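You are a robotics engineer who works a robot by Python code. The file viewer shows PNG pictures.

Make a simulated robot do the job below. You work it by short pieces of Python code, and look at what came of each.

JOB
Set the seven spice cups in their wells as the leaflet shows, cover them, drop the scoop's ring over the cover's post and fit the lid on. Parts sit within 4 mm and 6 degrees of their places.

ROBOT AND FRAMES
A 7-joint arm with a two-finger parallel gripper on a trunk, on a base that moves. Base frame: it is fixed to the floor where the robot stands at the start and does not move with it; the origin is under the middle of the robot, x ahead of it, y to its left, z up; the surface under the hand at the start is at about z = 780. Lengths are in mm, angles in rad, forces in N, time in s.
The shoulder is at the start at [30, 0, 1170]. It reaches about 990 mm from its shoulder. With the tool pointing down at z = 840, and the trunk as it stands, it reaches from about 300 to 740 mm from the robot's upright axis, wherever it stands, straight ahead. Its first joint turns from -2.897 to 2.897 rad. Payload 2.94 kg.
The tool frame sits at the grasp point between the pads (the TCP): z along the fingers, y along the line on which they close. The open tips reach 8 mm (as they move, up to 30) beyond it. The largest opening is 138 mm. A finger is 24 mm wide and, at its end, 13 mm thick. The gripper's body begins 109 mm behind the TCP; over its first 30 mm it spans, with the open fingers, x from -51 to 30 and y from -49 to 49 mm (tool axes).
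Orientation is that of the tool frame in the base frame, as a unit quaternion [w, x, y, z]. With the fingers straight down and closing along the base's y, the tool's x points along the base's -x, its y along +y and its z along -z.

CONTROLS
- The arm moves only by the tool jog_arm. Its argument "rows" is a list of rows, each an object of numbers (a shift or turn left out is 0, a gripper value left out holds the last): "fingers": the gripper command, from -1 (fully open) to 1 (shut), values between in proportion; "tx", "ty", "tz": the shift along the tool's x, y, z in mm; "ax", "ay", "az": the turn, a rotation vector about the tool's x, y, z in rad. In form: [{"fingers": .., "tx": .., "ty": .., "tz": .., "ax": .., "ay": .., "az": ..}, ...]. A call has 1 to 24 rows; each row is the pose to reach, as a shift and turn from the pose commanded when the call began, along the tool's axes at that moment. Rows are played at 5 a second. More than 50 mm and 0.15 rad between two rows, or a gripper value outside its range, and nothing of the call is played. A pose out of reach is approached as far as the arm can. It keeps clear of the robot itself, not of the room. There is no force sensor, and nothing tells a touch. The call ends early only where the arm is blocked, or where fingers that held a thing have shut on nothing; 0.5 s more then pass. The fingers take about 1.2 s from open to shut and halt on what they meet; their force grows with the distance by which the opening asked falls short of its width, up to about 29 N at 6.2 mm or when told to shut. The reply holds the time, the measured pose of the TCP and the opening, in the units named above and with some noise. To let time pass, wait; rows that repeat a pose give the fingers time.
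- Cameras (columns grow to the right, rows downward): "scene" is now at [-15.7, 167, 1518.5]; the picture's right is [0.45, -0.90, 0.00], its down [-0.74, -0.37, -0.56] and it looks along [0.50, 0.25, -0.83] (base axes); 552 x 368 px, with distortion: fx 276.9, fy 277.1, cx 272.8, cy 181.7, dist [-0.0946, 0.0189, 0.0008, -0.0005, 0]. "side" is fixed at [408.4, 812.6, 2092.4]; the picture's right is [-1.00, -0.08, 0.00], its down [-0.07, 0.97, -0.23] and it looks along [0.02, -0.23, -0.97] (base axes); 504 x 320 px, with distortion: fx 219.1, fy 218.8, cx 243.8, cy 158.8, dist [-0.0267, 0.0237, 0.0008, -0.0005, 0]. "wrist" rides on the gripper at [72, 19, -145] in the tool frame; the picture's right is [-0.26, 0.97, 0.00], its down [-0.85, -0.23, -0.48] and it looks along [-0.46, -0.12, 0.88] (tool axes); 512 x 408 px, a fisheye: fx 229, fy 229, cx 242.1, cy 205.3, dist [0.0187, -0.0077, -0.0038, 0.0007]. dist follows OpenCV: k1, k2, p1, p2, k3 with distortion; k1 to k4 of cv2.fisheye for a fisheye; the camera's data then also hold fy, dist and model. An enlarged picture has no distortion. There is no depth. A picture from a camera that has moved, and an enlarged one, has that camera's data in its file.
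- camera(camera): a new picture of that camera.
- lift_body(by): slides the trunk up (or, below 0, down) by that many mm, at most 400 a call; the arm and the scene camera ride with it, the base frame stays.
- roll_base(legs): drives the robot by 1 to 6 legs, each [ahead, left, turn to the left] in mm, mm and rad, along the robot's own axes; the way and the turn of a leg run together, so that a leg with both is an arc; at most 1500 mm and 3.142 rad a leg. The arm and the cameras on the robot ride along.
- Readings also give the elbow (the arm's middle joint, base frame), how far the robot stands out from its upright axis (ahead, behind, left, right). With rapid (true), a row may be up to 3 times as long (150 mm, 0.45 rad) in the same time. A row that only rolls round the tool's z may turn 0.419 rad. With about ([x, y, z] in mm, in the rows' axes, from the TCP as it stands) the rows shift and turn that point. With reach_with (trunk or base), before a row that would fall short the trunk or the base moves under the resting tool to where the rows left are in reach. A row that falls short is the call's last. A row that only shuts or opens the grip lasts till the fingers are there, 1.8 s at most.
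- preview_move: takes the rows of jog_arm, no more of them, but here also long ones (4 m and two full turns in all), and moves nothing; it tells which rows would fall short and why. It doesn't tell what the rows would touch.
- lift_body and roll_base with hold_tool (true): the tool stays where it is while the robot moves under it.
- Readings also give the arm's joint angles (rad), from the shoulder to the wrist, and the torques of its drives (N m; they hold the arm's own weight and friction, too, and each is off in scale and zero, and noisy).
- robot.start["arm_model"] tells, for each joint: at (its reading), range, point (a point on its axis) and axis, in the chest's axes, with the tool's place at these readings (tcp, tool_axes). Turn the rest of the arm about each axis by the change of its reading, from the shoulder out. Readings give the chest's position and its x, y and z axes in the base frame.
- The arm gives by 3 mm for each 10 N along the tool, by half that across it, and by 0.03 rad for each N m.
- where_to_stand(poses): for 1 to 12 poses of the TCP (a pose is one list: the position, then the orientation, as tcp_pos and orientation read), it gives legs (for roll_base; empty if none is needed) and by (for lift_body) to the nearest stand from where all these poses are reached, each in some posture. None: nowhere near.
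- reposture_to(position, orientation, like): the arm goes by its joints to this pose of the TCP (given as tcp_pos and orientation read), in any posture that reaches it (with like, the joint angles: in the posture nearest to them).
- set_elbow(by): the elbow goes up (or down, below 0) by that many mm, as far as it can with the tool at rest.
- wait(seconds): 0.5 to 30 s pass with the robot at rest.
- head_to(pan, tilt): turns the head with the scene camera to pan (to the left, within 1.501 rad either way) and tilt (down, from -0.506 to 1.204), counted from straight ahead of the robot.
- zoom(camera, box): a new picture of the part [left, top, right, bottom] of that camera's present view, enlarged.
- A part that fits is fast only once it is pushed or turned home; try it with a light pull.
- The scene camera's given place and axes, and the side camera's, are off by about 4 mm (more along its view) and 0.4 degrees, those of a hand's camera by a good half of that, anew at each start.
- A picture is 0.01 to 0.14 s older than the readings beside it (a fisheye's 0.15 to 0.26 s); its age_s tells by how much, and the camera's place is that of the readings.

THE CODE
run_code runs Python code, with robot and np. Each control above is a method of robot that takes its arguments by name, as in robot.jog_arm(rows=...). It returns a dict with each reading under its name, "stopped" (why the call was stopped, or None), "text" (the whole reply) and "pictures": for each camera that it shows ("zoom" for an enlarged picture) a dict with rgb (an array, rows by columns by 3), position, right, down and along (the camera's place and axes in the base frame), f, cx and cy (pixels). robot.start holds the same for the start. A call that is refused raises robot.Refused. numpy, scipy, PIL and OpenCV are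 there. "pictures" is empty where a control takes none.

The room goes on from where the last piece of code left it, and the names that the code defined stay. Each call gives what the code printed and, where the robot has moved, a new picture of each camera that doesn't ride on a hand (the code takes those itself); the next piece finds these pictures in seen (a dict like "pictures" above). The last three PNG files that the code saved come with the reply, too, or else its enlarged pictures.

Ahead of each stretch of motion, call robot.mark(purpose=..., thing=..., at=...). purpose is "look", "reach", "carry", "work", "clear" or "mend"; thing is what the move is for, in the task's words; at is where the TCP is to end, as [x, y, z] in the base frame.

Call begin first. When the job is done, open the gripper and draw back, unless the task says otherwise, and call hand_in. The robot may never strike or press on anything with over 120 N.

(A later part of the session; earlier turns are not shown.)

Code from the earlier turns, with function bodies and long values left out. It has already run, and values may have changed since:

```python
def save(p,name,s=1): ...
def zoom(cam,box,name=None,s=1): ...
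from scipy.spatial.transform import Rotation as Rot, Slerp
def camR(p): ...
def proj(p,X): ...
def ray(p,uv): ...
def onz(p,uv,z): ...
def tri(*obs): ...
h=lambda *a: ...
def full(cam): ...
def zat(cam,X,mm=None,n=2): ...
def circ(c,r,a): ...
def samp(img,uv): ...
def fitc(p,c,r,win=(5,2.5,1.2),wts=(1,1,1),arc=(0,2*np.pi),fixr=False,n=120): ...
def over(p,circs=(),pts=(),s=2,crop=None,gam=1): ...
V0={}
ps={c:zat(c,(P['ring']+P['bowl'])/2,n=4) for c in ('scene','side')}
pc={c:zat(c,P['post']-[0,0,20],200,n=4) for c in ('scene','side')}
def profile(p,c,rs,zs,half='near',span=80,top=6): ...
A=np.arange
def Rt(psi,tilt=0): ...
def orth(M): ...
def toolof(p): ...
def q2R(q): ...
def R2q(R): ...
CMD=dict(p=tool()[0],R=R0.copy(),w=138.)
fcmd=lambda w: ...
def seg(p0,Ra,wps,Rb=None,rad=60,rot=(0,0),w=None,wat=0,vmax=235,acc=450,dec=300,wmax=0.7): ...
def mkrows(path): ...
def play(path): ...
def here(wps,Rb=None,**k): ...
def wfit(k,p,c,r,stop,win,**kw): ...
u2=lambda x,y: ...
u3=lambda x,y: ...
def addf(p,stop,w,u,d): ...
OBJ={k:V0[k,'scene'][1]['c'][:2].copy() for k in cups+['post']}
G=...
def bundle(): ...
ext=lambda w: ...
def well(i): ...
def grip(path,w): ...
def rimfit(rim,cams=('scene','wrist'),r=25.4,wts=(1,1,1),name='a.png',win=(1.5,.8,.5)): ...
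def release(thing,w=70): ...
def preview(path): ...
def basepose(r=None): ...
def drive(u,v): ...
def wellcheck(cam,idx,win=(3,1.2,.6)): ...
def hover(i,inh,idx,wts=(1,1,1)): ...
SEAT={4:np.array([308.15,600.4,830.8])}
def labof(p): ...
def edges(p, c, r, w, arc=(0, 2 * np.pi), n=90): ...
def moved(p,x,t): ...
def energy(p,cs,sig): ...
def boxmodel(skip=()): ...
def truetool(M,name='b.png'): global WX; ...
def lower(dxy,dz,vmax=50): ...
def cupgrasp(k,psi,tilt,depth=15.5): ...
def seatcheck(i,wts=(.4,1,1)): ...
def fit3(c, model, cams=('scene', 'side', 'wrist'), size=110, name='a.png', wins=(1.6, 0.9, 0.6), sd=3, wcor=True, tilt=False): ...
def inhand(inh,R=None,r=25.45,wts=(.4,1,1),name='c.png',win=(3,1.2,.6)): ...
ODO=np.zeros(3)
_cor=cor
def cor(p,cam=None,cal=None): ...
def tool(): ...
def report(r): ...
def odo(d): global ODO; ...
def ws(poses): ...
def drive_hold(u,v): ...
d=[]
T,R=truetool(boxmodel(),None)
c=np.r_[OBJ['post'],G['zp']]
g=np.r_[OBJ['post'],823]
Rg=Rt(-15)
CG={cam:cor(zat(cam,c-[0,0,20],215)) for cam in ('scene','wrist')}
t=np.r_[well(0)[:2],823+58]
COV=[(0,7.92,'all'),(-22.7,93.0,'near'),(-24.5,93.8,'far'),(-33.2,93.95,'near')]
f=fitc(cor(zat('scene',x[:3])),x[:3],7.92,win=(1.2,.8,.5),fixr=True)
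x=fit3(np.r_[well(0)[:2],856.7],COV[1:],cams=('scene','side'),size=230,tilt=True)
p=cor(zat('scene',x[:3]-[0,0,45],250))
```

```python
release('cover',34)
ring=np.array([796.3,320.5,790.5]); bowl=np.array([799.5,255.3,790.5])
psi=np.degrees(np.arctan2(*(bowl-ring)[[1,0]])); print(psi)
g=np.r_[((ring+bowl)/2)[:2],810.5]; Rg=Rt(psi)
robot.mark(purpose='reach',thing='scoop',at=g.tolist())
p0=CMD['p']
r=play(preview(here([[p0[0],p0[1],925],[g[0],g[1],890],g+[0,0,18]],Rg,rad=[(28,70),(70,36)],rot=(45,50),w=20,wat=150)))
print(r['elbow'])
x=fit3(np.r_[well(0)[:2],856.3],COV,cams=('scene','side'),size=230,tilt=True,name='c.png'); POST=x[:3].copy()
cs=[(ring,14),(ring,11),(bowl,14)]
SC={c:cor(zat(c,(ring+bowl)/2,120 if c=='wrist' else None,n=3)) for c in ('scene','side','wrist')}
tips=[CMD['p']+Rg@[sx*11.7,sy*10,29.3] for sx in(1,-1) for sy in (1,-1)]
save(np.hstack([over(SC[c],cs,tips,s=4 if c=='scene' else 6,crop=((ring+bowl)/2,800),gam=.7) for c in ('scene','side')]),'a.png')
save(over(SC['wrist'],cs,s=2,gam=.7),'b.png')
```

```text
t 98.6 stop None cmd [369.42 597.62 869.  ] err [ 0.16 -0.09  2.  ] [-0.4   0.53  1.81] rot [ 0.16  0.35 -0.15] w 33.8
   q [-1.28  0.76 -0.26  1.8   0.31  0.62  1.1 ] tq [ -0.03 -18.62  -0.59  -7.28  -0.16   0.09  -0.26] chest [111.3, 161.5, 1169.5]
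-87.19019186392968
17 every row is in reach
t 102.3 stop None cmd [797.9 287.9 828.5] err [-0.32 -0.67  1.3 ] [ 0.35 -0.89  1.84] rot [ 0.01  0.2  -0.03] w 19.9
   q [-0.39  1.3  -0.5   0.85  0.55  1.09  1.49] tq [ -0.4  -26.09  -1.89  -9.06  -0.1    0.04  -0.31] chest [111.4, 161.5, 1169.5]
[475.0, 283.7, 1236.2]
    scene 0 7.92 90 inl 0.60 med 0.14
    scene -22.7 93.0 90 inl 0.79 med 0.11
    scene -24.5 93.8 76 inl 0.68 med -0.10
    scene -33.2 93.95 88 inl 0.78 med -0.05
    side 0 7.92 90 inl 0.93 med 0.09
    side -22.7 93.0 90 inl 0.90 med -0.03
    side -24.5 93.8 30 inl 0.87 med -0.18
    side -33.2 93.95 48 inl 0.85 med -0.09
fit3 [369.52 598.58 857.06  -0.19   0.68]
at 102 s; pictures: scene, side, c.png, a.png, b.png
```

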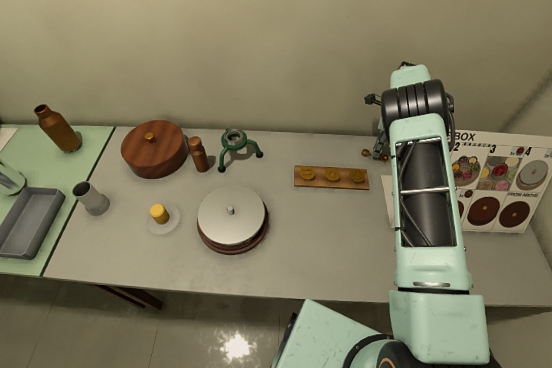

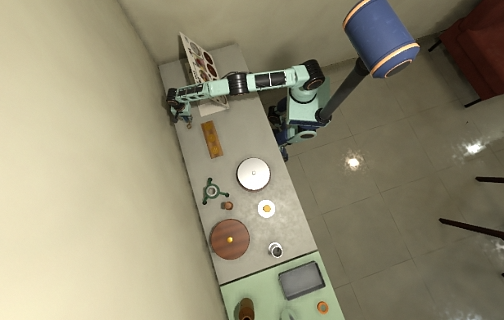

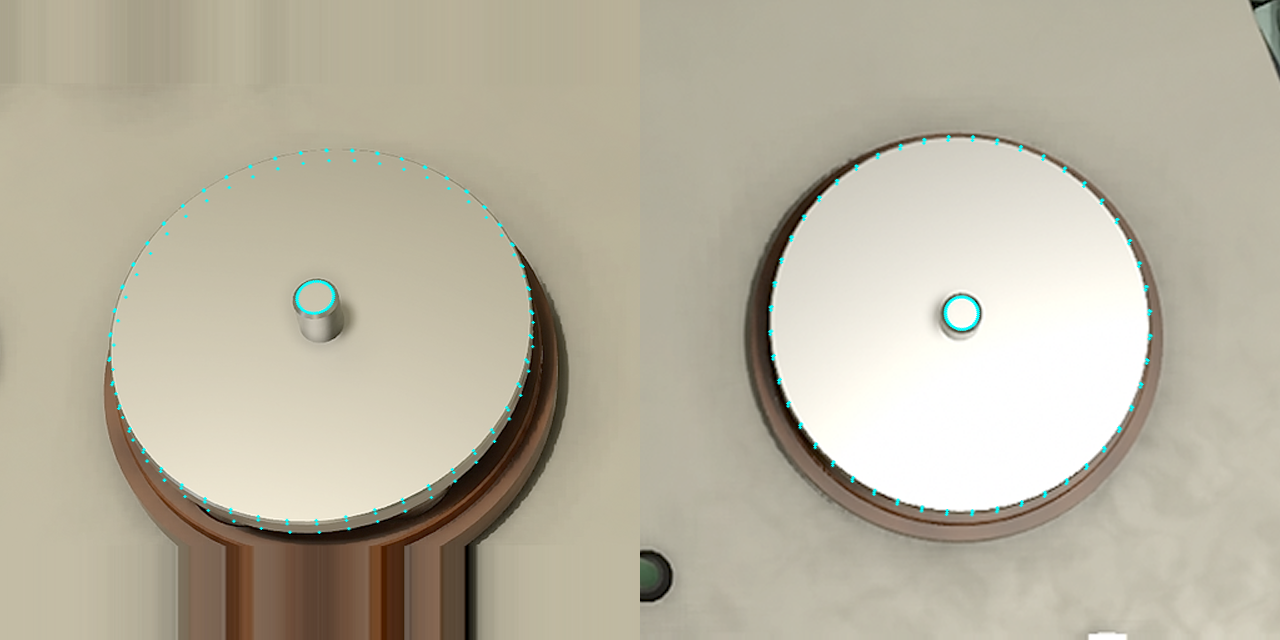

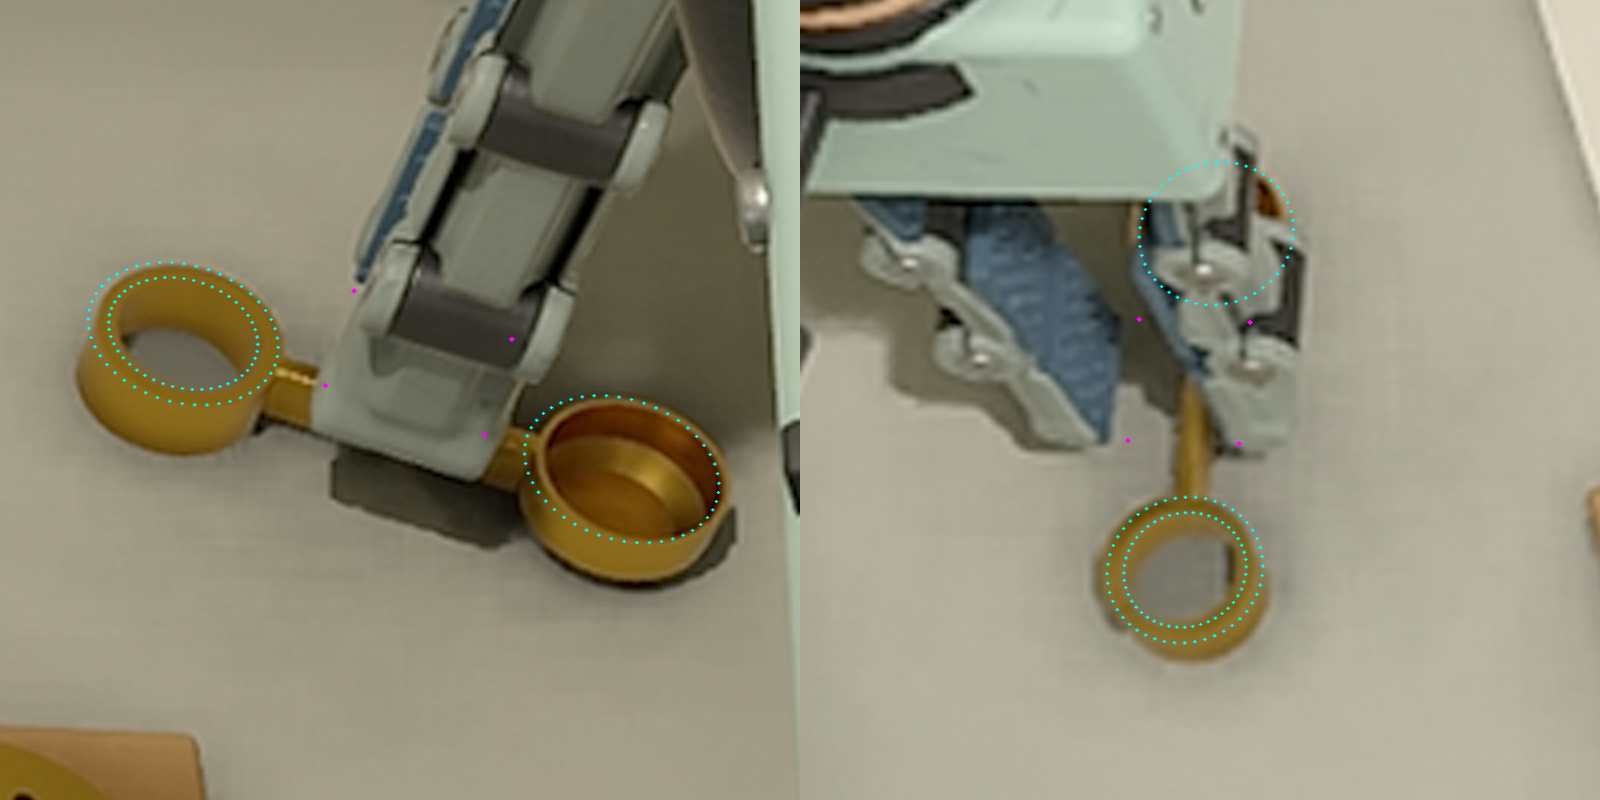

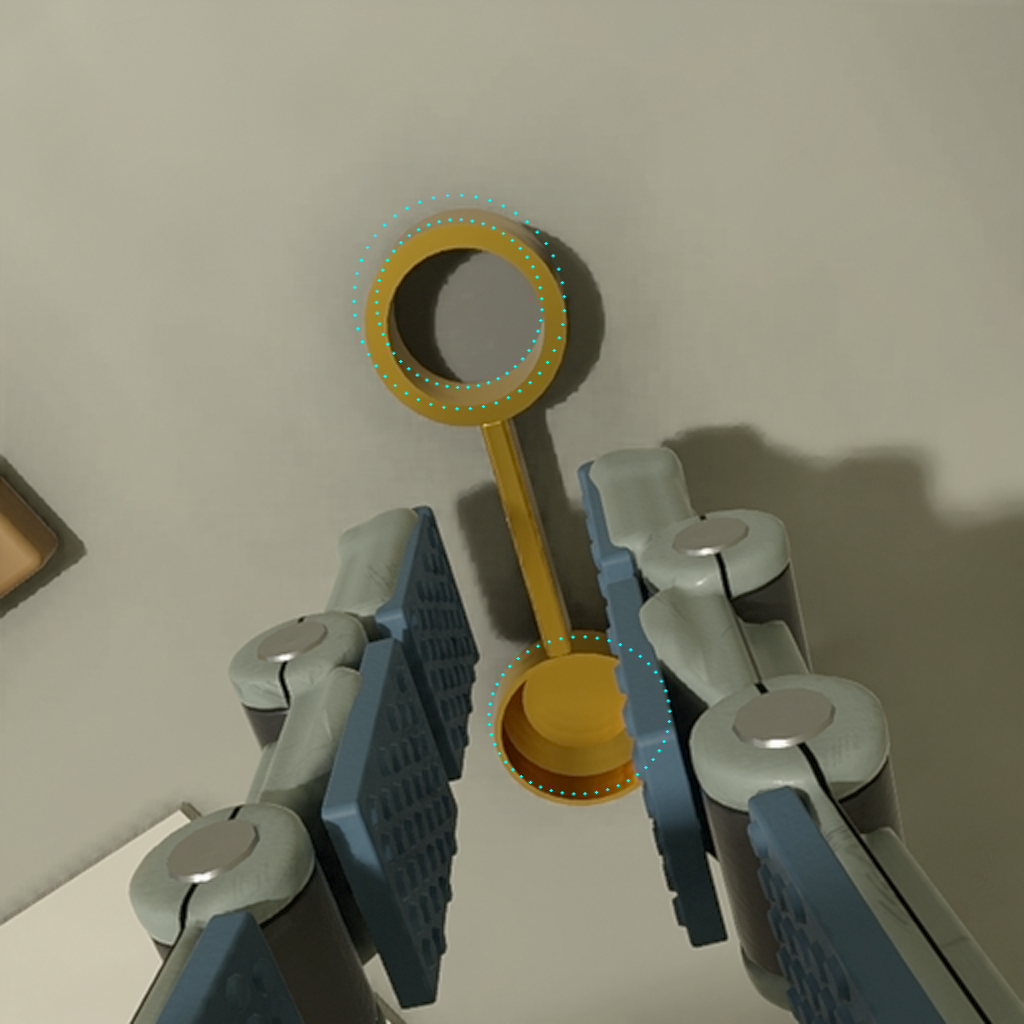

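```python
Tp,TR=tool(); p=SC['wrist']
c=onz(p,u2(466,323),791.5)
fi=fitc(p,c,10.3,win=(.8,.5)); fo=fitc(p,c,13.2,win=(.6,.4)); print(fi['c'],fi['r'],fi['inl'],fo['c'],fo['r'],fo['inl'])
cb=onz(p,u2(583,727),791.5); fb=fitc(p,cb,13.5,win=(1,.6),wts=(.3,1,1),arc=(np.radians(150),np.radians(300))); print(cb,fb['c'],fb['r'],fb['inl'])
print('in tool',TR.T@(fi['c']-Tp),TR.T@(cb-Tp))
o=[(SC['scene'],proj(SC['scene'],fitc(SC['scene'],ring+[0,-.6,0],13.3,win=(1.2,.6),wts=(.3,1,1),arc=(-1.7,1.7),fixr=True)['c'])),(SC['side'],proj(SC['side'],fitc(SC['side'],ring,13.3,win=(1.5,.8),wts=(.3,1,1),arc=(-2.5,.7),fixr=True)['c']))]
print(tri(*o),tri(*o,(p,proj(p,fi['c']))))
X=tri(*o)[0]
print(profile(SC['scene'],X,A(12.5,14.5,.1),A(772,786,.2),'near',85,2),profile(p,fi['c'],A(9.5,11.5,.1),A(772,786,.2),'far',70,2))
q=cor(zat('wrist',fi['c'],40)); save(over(q,[(fi['c'],fi['r']),(fo['c'],fo['r'])],s=1.5,gam=.7),'a.png')
```

```text
[796.52 317.6  791.5 ] 10.45513381345638 1.0 [796.53 317.63 791.5 ] 13.461627544951472 1.0
[799.88 254.05 791.5 ] [800.57 253.51 791.5 ] 13.473970342739996 0.925
in tool [30.62 -0.11 38.85] [-33.02   0.16  38.82]
(array([798.53, 319.47, 788.88]), [0.0, 0.0]) (array([797.12, 319.07, 790.84]), [0.6, 1.4, 1.7])
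[(776.2, 13.7, 8.3)] [(781.0, 10.4, 7.4), (785.8, 11.4, 5.0)]
at 102 s; pictures: a.png
```

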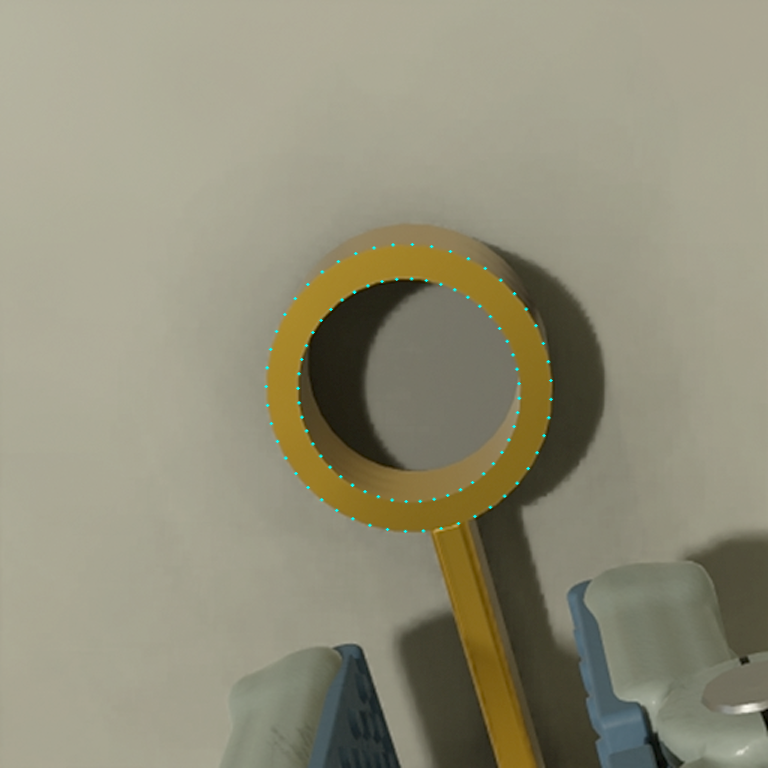

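```python
g=CMD['p']+[0,-.8,-19.5]
r=play(grip(here([g],vmax=45),0))
assert 1.5<r['gripper_width']<8
def ringhand(inh,name='c.png'):
    Tp,TR=tool(); x=np.r_[CMD['p']-Tp,np.degrees(Rot.from_matrix(CMD['R']@TR.T).as_rotvec())]
    p=moved(cor(zat('wrist',Tp+TR@inh,50)),x,Tp); c=CMD['p']+CMD['R']@inh
    a=fitc(p,c,10.5,win=(1.3,.7,.4),wts=(.3,1,1)); b=fitc(p,a['c'],13.5,win=(.5,.4),wts=(.3,1,1))
    o=CMD['R'].T@(a['c']-CMD['p']); print('ring in hand',o,'r %.2f %.2f'%(a['r'],b['r']),a['inl'],b['inl'])
    if name: save(over(p,[(a['c'],a['r'])],s=1.5,gam=.7),name)
    return o,p,a
inh,_,_=ringhand(np.array([31.4,0,19.7]),None)
R=Rt(-91.5); t=np.r_[POST[:2],857+5+12]-R@inh+[0,-.7,1]
robot.mark(purpose='carry',thing='scoop',at=(t-[0,0,28]).tolist())
r=play(preview(here([[g[0],g[1],905],t+[0,0,28],t],R,rad=[(65,70),(50,18)],rot=(30,40))))
inh,p,a=ringhand(inh)
save(over(cor(zat('scene',POST+[0,-25,5],n=3)),[(POST,7.92),(a['c'],10.5)],s=2.5,gam=.7),'a.png')
save(over(cor(zat('wrist',POST+[0,0,-22],230)),s=1.5),'b.png')
```

```text
t 103.9 stop None cmd [797.9 287.1 809. ] err [-0.62  0.43  0.7 ] [-1.84  0.11  1.24] rot [-0.15  0.17 -0.08] w 4.1
   q [-0.38  1.33 -0.49  0.84  0.55  1.07  1.49] tq [ -0.06 -25.56  -1.88  -9.21  -0.19   0.06  -0.27] chest [111.3, 161.6, 1169.5]
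ring in hand [30.64 -0.19 19.7 ] r 10.72 13.80 1.0 1.0
17 every row is in reach
t 107.7 stop None cmd [368.91 567.25 894.7 ] err [0.87 0.48 3.  ] [-0.1   0.3   2.75] rot [-0.14 -0.07 -0.09] w 4.1
   q [-1.5   0.71 -0.56  1.91  0.58  0.68  2.18] tq [  0.53 -17.03  -1.74  -6.8   -0.13  -0.07  -0.34] chest [111.3, 161.6, 1169.2]
ring in hand [30.6  -0.19 19.7 ] r 10.73 13.81 1.0 1.0
at 108 s; pictures: scene, side, c.png, a.png, b.png
```

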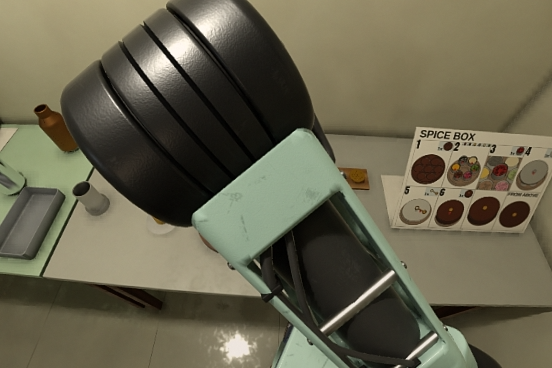

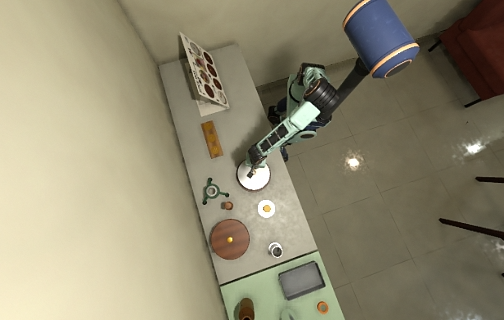

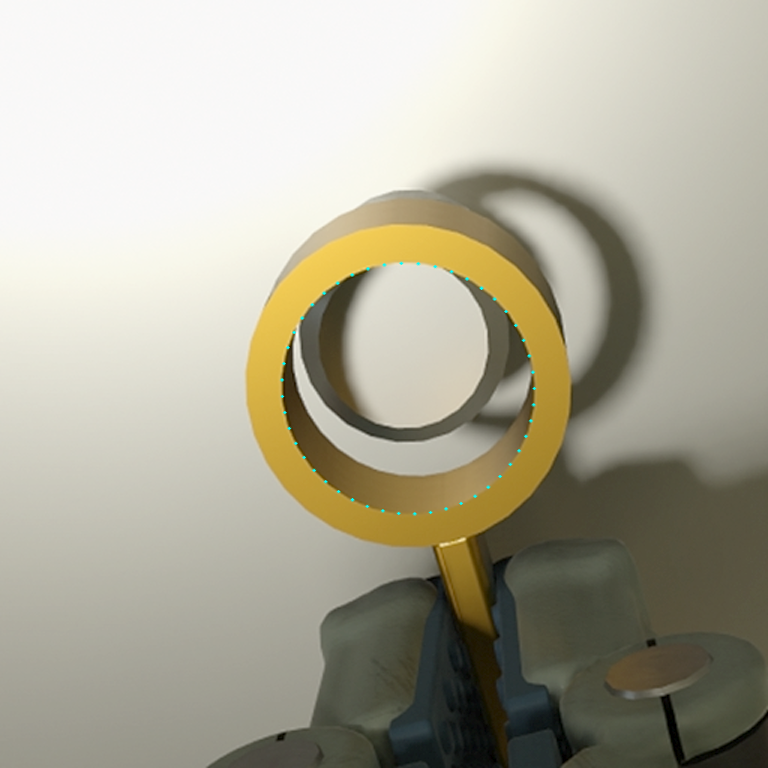

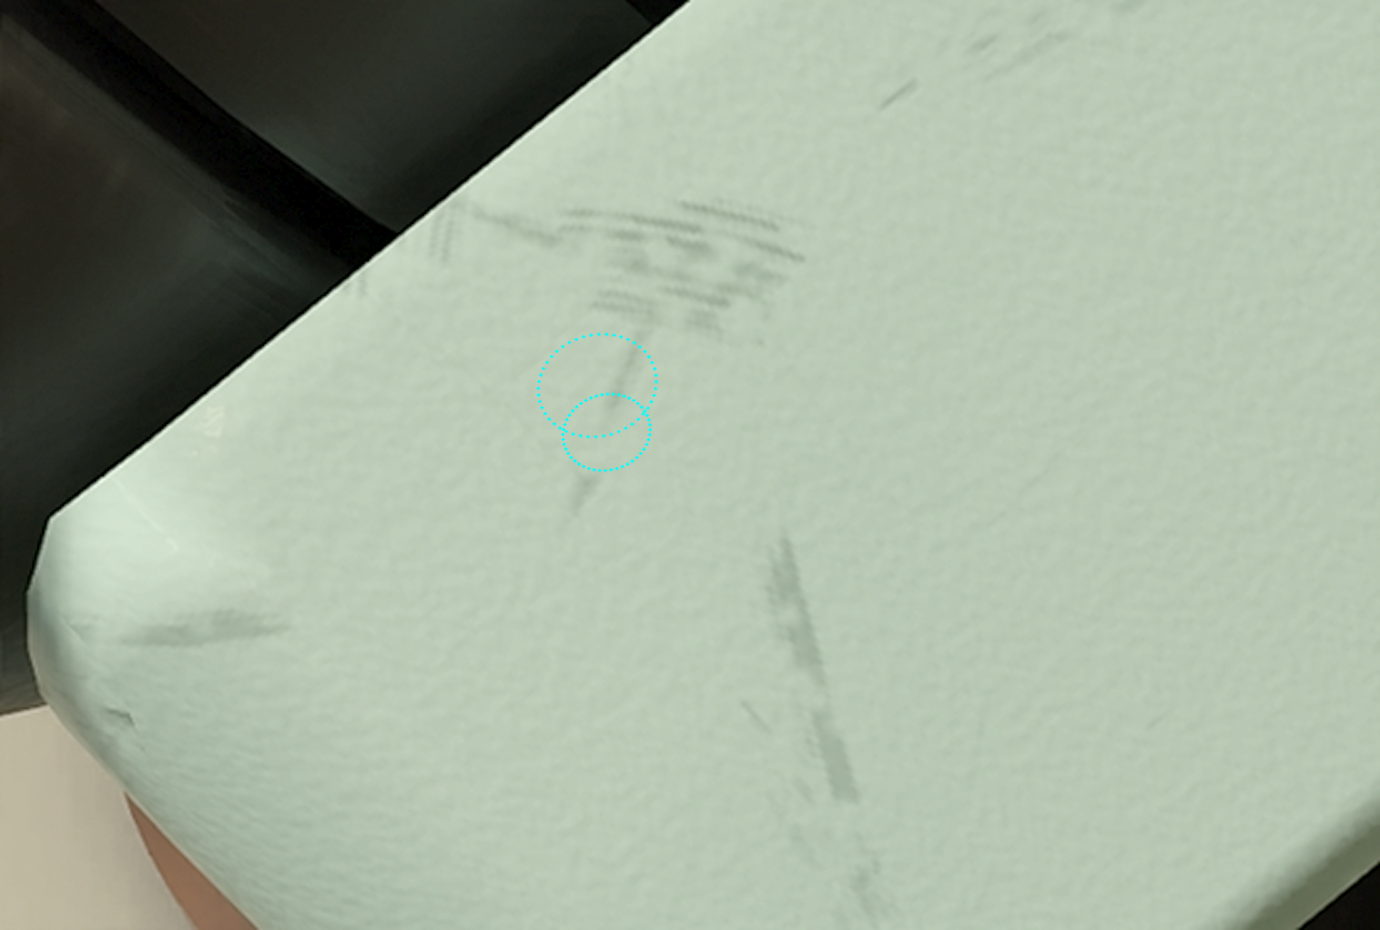

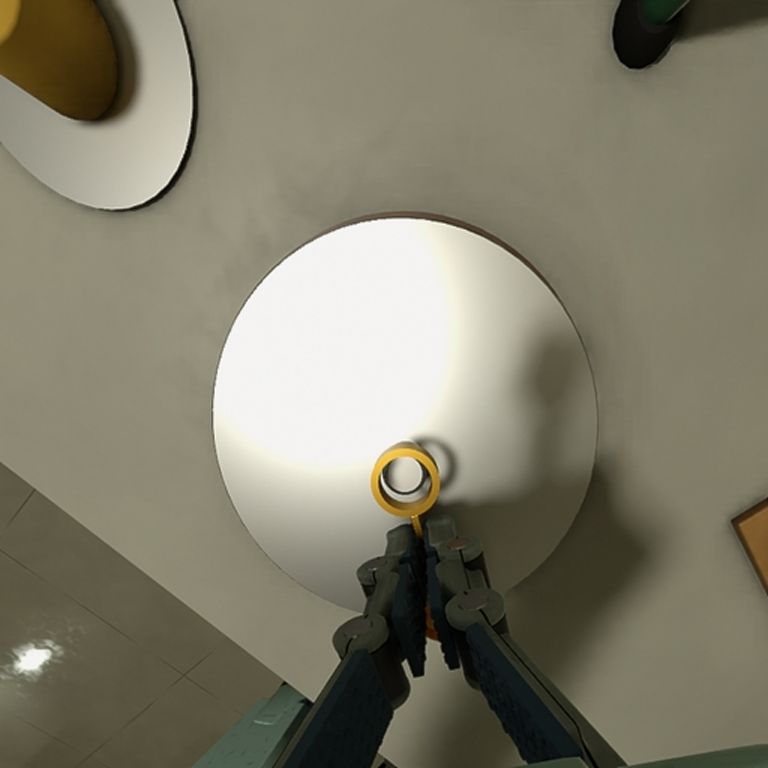

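```python
Tp,TR=tool()
for mm in (50,120):
    p=cor(zat('wrist',Tp+TR@inh,mm)); c=Tp+TR@inh
    a=fitc(p,c,10.7,win=(.7,.4)); b=fitc(p,c,13.8,win=(.5,.4),wts=(.3,1,1)); print(mm,TR.T@(a['c']-Tp),a['r'],b['r'])
a0=fitc(q,fi['c'],10.5,win=(.7,.4),wts=(.3,1,1)); b0=fitc(q,fi['c'],13.5,win=(.7,.4),wts=(.3,1,1)); print('before',a0['r'],b0['r'],q['position'][2]-791.5,'now',p['position'][2]-c[2])
p=cor(zat('wrist',c,50,n=3)); u15=lambda x,y:(np.array([x,y])+.5)/1.5-.5
pt=fitc(p,onz(p,u15(403,342),857),7.92,win=(.5,.3),arc=(np.radians(170),np.radians(370))); print('post top',pt['c'],pt['r'],pt['inl'])
pt2=fitc(p,pt['c']-[0,0,2.5],9.8,win=(.5,.3),arc=(np.radians(190),np.radians(310))); print('post ch',pt2['c'],pt2['r'],pt2['inl'])
rb=fitc(p,a['c']-[0,0,12],10.7,win=(.7,.4),arc=(np.radians(190),np.radians(350)),wts=(1,1,1)); print('ring top',a['c'],'ring bottom',rb['c'],rb['r'],rb['inl'])
pw=cor(zat('wrist',POST-[0,0,23],210)); cv=fitc(pw,POST-[0,0,23.5],93.5,win=(3,1.2,.6),arc=(np.radians(-60),np.radians(235))); print('cover',cv['c'],cv['r'],cv['inl'],cv['rms'])
ps_=cor(zat('side',c,n=4)); s1=fitc(ps_,c,13.7,win=(2,1),wts=(.2,1,1)); print('side ring',s1['c'],s1['r'],s1['inl'])
save(np.hstack([over(ps_,[(s1['c'],s1['r'])],s=7,crop=(c,768)),over(cor(zat('wrist',Tp+TR@[-5,0,22],75)),pts=[Tp+TR@[sx*11.7,sy*2,28] for sx in(1,-1) for sy in (1,-1)],circs=[(Tp+TR@[-33,0,19.7],13.7)],s=1.5,gam=.55)]),'a.png',1.25)
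```

```text
50 [30.62 -0.18 19.7 ] 10.731628486652522 13.822042324558547
120 [30.72 -0.2  19.7 ] 10.70956754706248 13.811080870859087
before 10.4698128935729 13.467541145783077 181.67516676562343 now 162.4987729082237
post top [368.01 597.47 857.  ] 8.008841770752332 1.0
post ch [367.98 597.44 854.5 ] 10.087829392496115 1.0
ring top [369.48 598.22 877.68] ring bottom [369.34 597.8  865.68] 10.76036444086326 1.0
cover [368.03 597.69 833.56] 92.70267408490452 0.8833333333333333 0.19131827230600218
side ring [370.51 599.87 877.68] 13.690297592181633 0.7416666666666667
at 108 s; pictures: a.png
```

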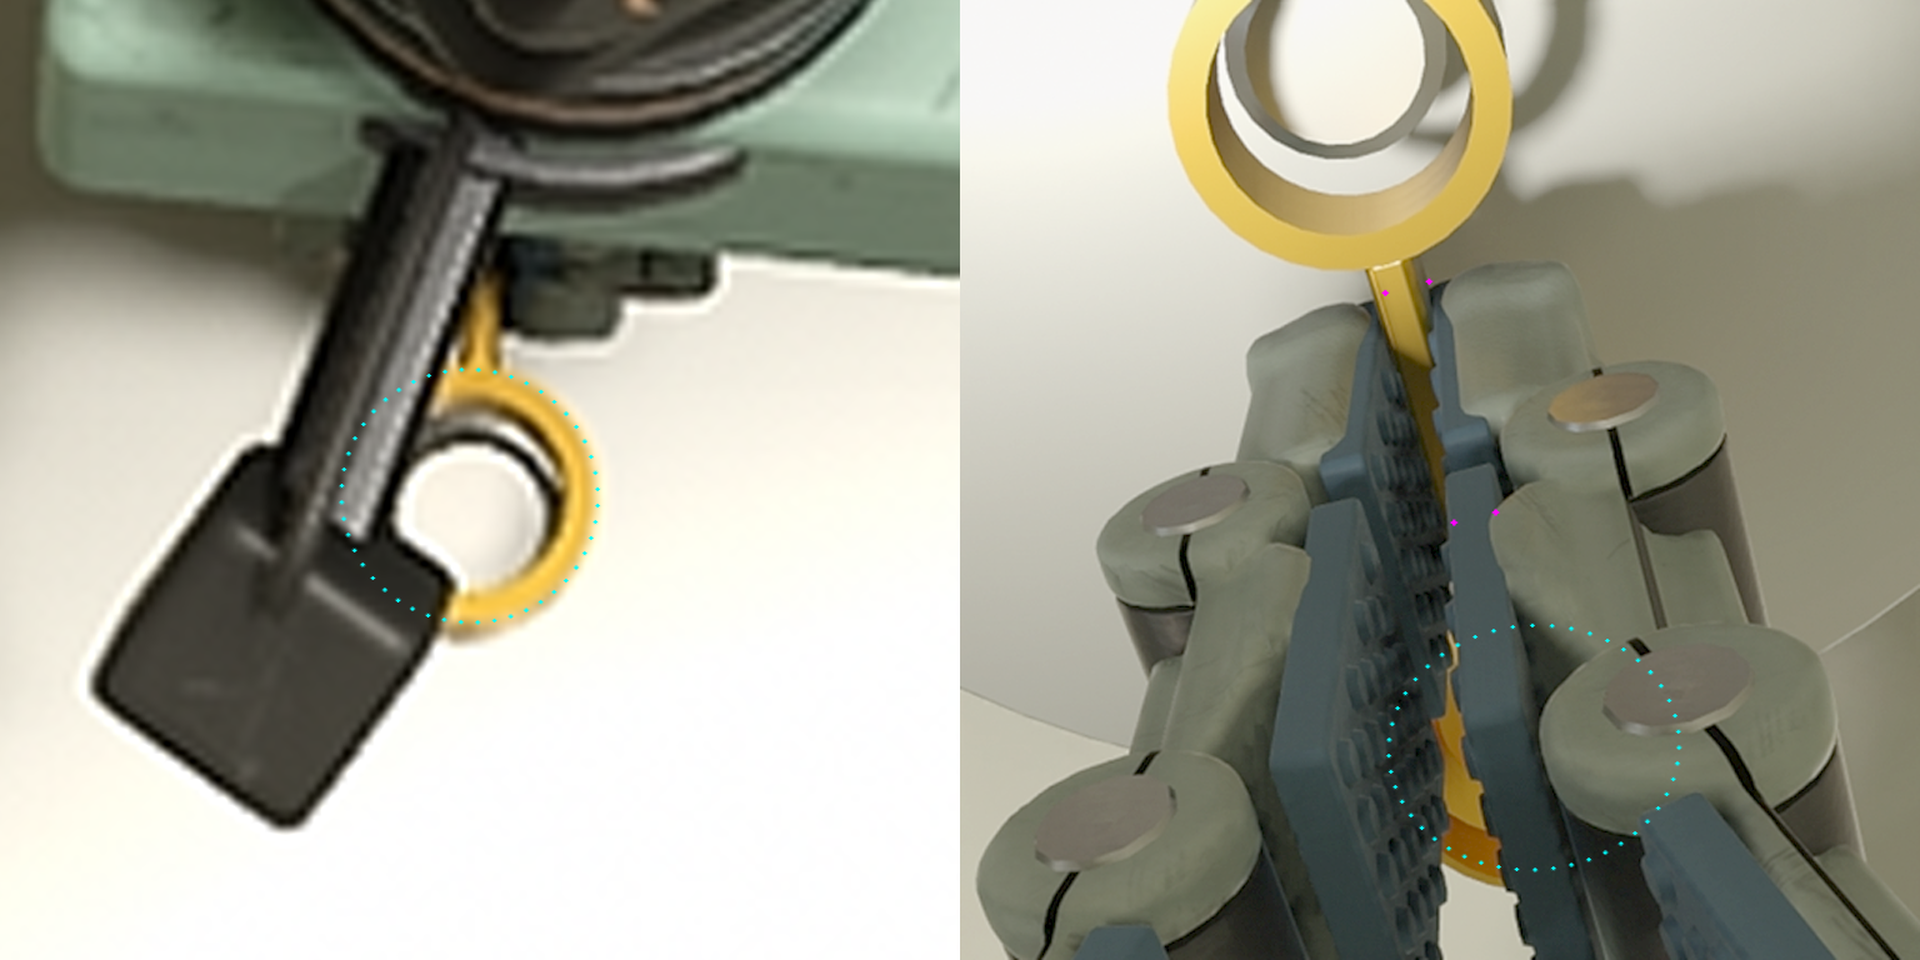

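```python
r=lower([-1.8,-1.8],-12,vmax=30)
def ringpost():
    Tp,TR=tool(); c=Tp+TR@[31.63,.3,15.75]; p=cor(zat('wrist',c,50,n=3))
    a=fitc(p,c,10.48,win=(.4,.3),wts=(.2,1,1)); b=fitc(p,c,13.48,win=(.5,.3),wts=(.2,1,1))
    c2=np.r_[a['c'][:2],857]; pt=fitc(p,c2,8,win=(1.0,.5,.3),arc=(np.radians(150),np.radians(390)))
    pm=p['position']+(pt['c']-p['position'])*8.005/pt['r']
    print('ring',a['c'],a['r'],b['r'],'in tool',TR.T@(a['c']-Tp),'post',pt['c'],pt['r'],pt['inl'],'mono',pm,'d',pm-a['c'])
    save(over(p,[(a['c'],a['r']),(pt['c'],pt['r'])],s=1.5,gam=.8),'a.png'); return pm-a['c']
d=ringpost()
```

```text
t 108.5 stop None cmd [367.11 565.45 882.7 ] err [0.87 1.68 2.6 ] [-1.34  0.72  3.17] rot [ 0.07 -0.11 -0.05] w 4.1
   q [-1.49  0.73 -0.54  1.92  0.6   0.65  2.17] tq [  0.65 -16.83  -1.86  -6.34  -0.12   0.17  -0.34] chest [111.3, 161.7, 1169.2]
ring [366.93 597.76 870.16] 10.451616995713149 13.482361839681756 in tool [31.59  0.27 15.75] post [366.92 597.54 857.  ] 8.021564172871644 1.0 mono [366.96 597.62 857.35] d [  0.03  -0.14 -12.81]
at 109 s; pictures: scene, side, a.png
```

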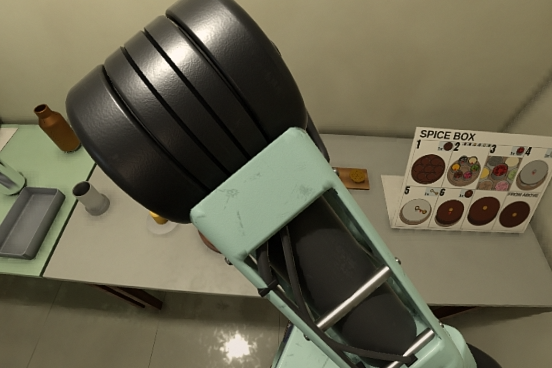

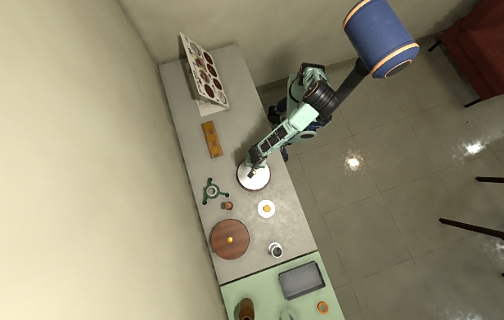

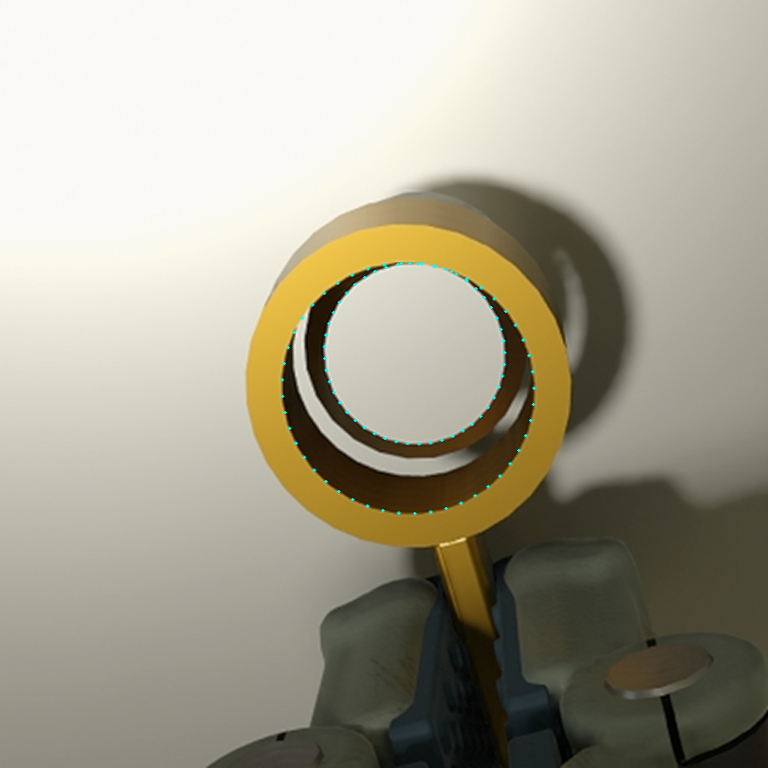

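```python
r=lower([0,-.1],-20.4,vmax=28)
d=ringpost()
save(over(cor(zat('side',POST,n=3)),s=4,crop=(POST,700)),'b.png')
```

```text
t 109.8 stop None cmd [367.11 565.35 862.3 ] err [ 0.47 -0.42  4.2 ] [-0.51  1.31  4.65] rot [-0.05 -0.06 -0.08] w 4.1
   q [-1.47  0.77 -0.51  1.92  0.62  0.62  2.15] tq [  0.77 -13.28  -0.84  -5.78  -0.01  -0.29  -0.3 ] chest [110.9, 161.0, 1169.4]
ring [367.91 597.93 851.17] 10.796123913692597 13.477876089198643 in tool [31.3   0.43 15.75] post [367.24 597.4  857.  ] 8.119659910025762 1.0 mono [367.52 597.96 859.16] d [-0.39  0.03  7.99]
at 110 s; pictures: scene, side, a.png, b.png
```

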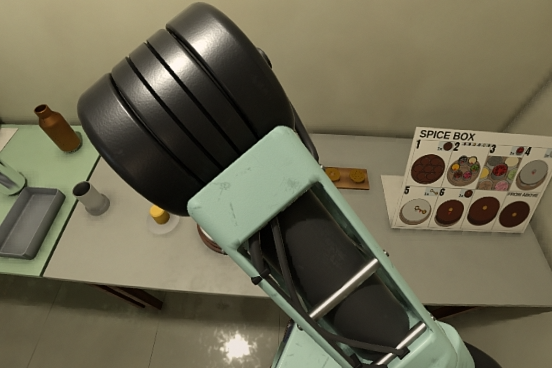

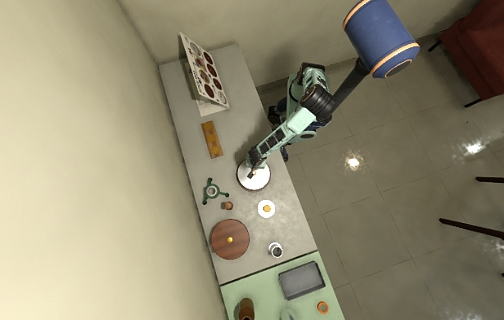

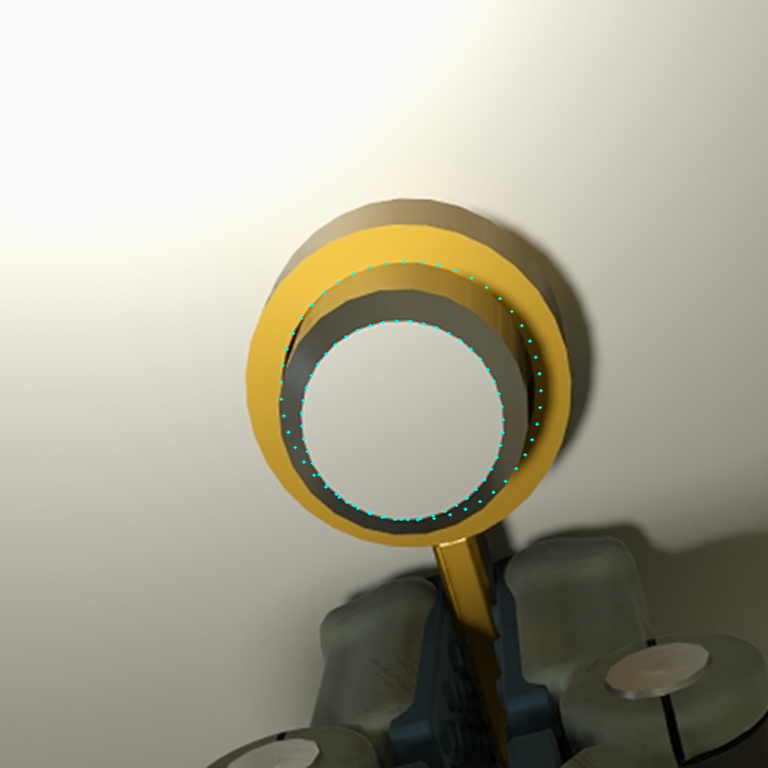

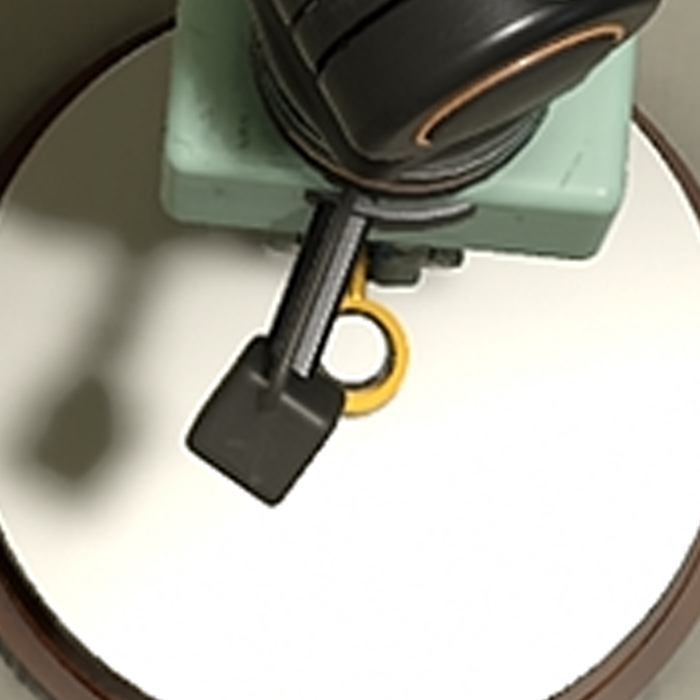

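```python
ims=[]
p=_cor(pc['scene']); f=fitc(p,np.r_[OBJ['post'],G['zp']],8,win=(.6,.4)); c=f['c']; print(c,f['r'])
print('post base',profile(p,c,A(9.9,10.15,.1),A(782,797,.1),'near',60,3))
ims.append(over(p,[(c,8),(c-[0,0,20],10),(c-[0,0,24],10)],s=9,crop=(c-[0,0,10],640),gam=.8))
p=CG['scene']; f=fitc(p,np.r_[OBJ['post'],G['zp']],8,win=(1.2,.6,.4)); c=f['c']; print(c,f['r'])
print('post base',profile(p,c,A(9.9,10.15,.1),A(782,797,.1),'near',50,3))
for p in (_cor(ps['scene']),SC['scene']):
    f=fitc(p,[797,319.3,791],13.48,win=(1.5,.7,.4),wts=(.3,1,1),arc=(-1.5,1.7),fixr=True); c=f['c']; print(c,f['inl'])
    print('ring base',profile(p,c,A(13.4,13.65,.1),A(772,784,.1),'near',70,2),profile(p,c,A(10.4,10.65,.1),A(772,784,.1),'far',40,2),profile(p,c,A(10.4,10.65,.1),A(787,795,.1),'near',40,2))
    ims.append(over(p,[(c,13.48),(c-[0,0,12],13.48)],s=9,crop=(c-[0,0,6],640),gam=.8))
save(np.hstack(ims),'a.png')
Tp,TR=tool()
pw=cor(zat('wrist',POST-[0,0,23],200)); cv=fitc(pw,[367.6,598,835.7],92.7,win=(2,1.2,.6),arc=(np.radians(-60),np.radians(235))); print('cover',cv['c'],cv['r'],cv['inl'],cv['rms'])
save(over(cor(zat('wrist',Tp+TR@[10,0,22],90)),s=1.8,gam=.7),'b.png')
```

```text
[473.67 301.87 811.92] 7.915650498723405
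post base [(788.0, 9.9, 5.6), (791.9, 9.9, 4.6), (782.9, 10.1, 3.1)]
[473.45 302.08 811.92] 7.987020419363695
post base [(788.4, 10.1, 6.0), (794.5, 10.1, 5.9)]
[796.37 319.68 791.  ] 1.0
ring base [(778.5, 13.5, 9.0)] [(779.8, 10.6, 7.1), (773.0, 10.4, 6.9)] [(790.9, 10.6, 8.5), (794.9, 10.4, 4.1)]
[796.22 319.51 791.  ] 1.0
ring base [(778.3, 13.4, 8.5)] [(780.0, 10.4, 7.0), (772.0, 10.4, 4.5)] [(790.4, 10.5, 8.2), (794.9, 10.6, 2.2)]
cover [367.56 598.15 835.7 ] 92.3403140449296 0.9 0.20266205795768924
at 110 s; pictures: a.png, b.png
```

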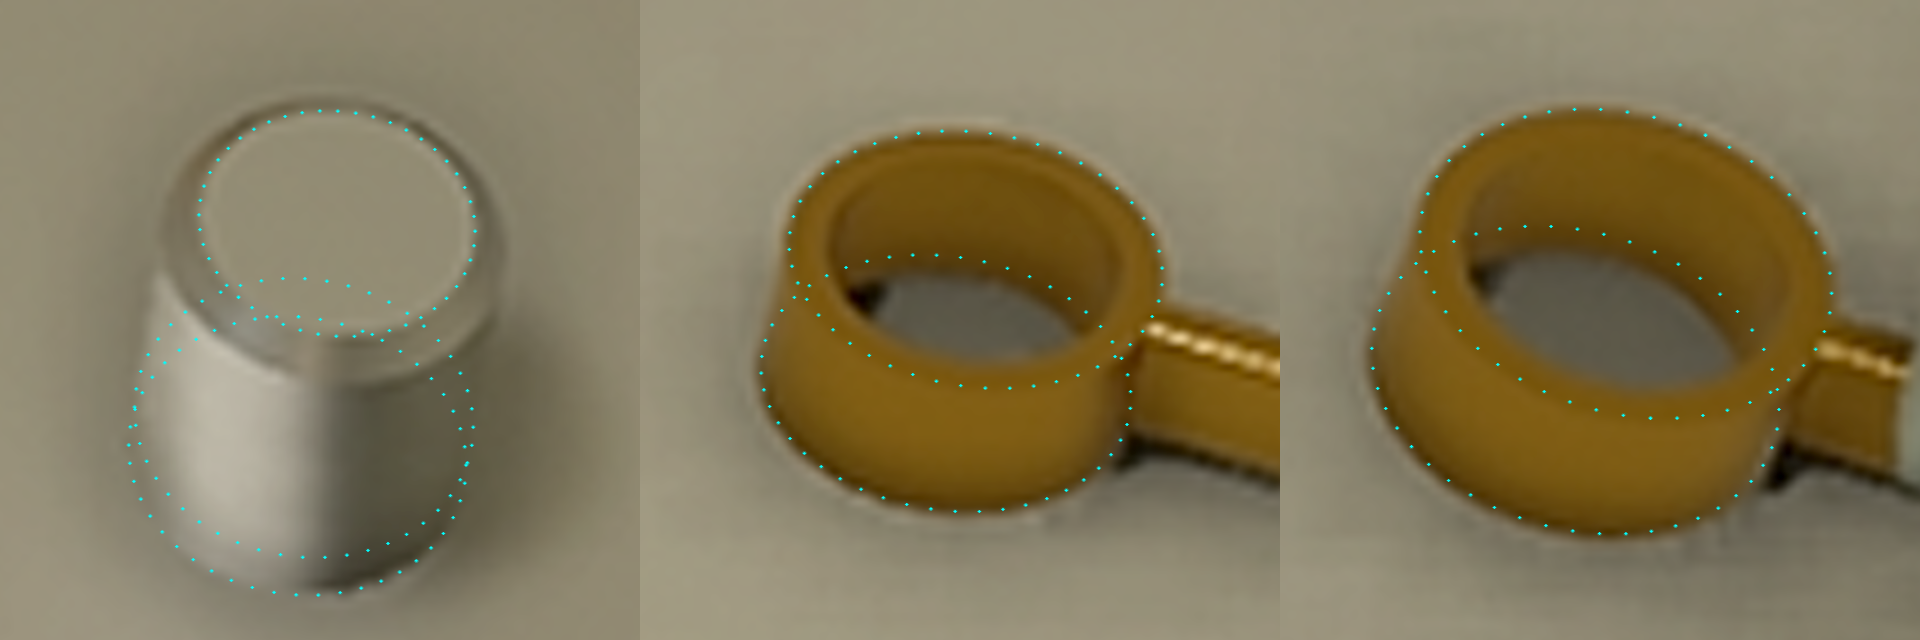

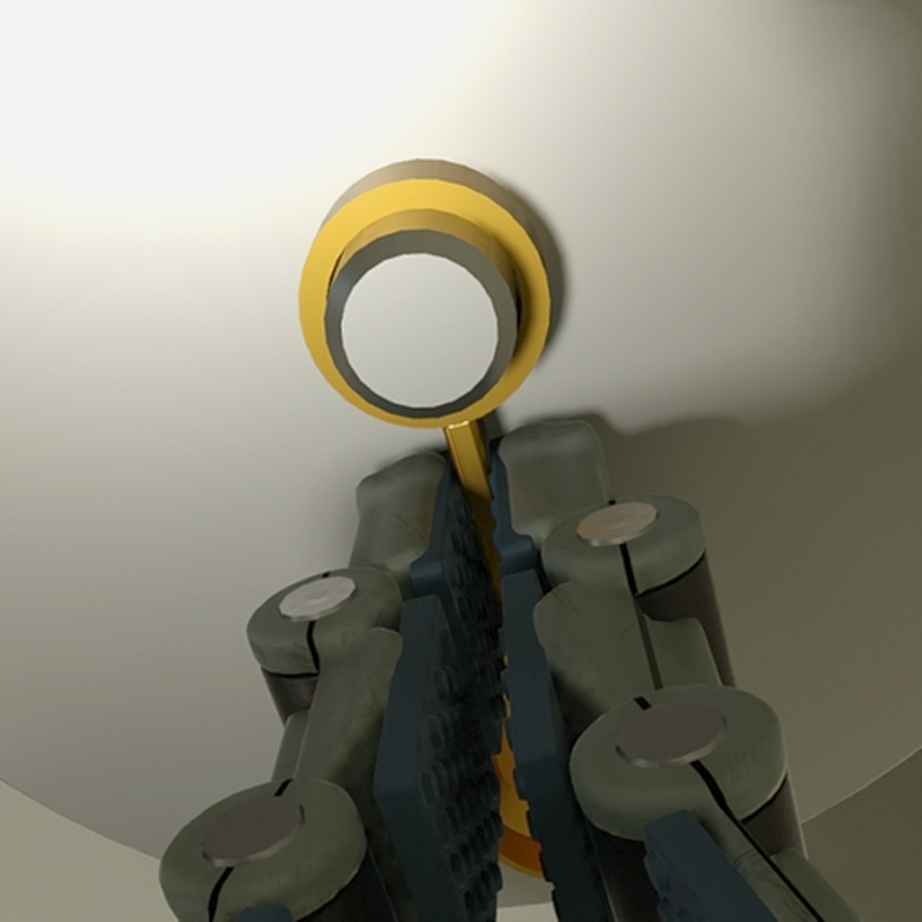

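```python
robot.mark(purpose='work',thing='scoop',at=(CMD['p']-[0,0,2]).tolist())
r=lower([0,0],-5,vmax=12)
def ringpost2(inz=15.75):
    Tp,TR=tool(); c=Tp+TR@[31.6,.3,inz]; p=cor(zat('wrist',c,50,n=3))
    b=fitc(p,c,13.48,win=(1.2,.6,.3),wts=(.2,1,1),arc=(np.radians(-30),np.radians(200)))
    rm=p['position']+(b['c']-p['position'])*13.48/b['r']
    pt=fitc(p,rm+[0,0,10],8,win=(1.2,.5,.3))
    pm=p['position']+(pt['c']-p['position'])*8.005/pt['r']
    print('ring in tool',TR.T@(rm-Tp),b['inl'],'post in tool',TR.T@(pm-Tp),pt['inl'],'d',pm-rm)
    save(over(p,[(b['c'],b['r']),(pt['c'],pt['r'])],s=1.5,gam=.8),'a.png'); return pm-rm
d=ringpost2()
```

```text
t 110.5 stop None cmd [367.11 565.35 857.3 ] err [ 0.47 -0.42  9.1 ] [-0.46  1.32  9.58] rot [-0.01 -0.08 -0.08] w 4.1
   q [-1.47  0.77 -0.51  1.91  0.62  0.62  2.15] tq [ 0.68 -9.16  0.   -4.12  0.12 -0.74 -0.31] chest [108.6, 159.7, 1169.4]
ring in tool [31.59  0.3  15.74] 1.0 post in tool [31.35  0.07  7.6 ] 1.0 d [-0.24 -0.23  8.14]
at 111 s; pictures: scene, side, a.png
```

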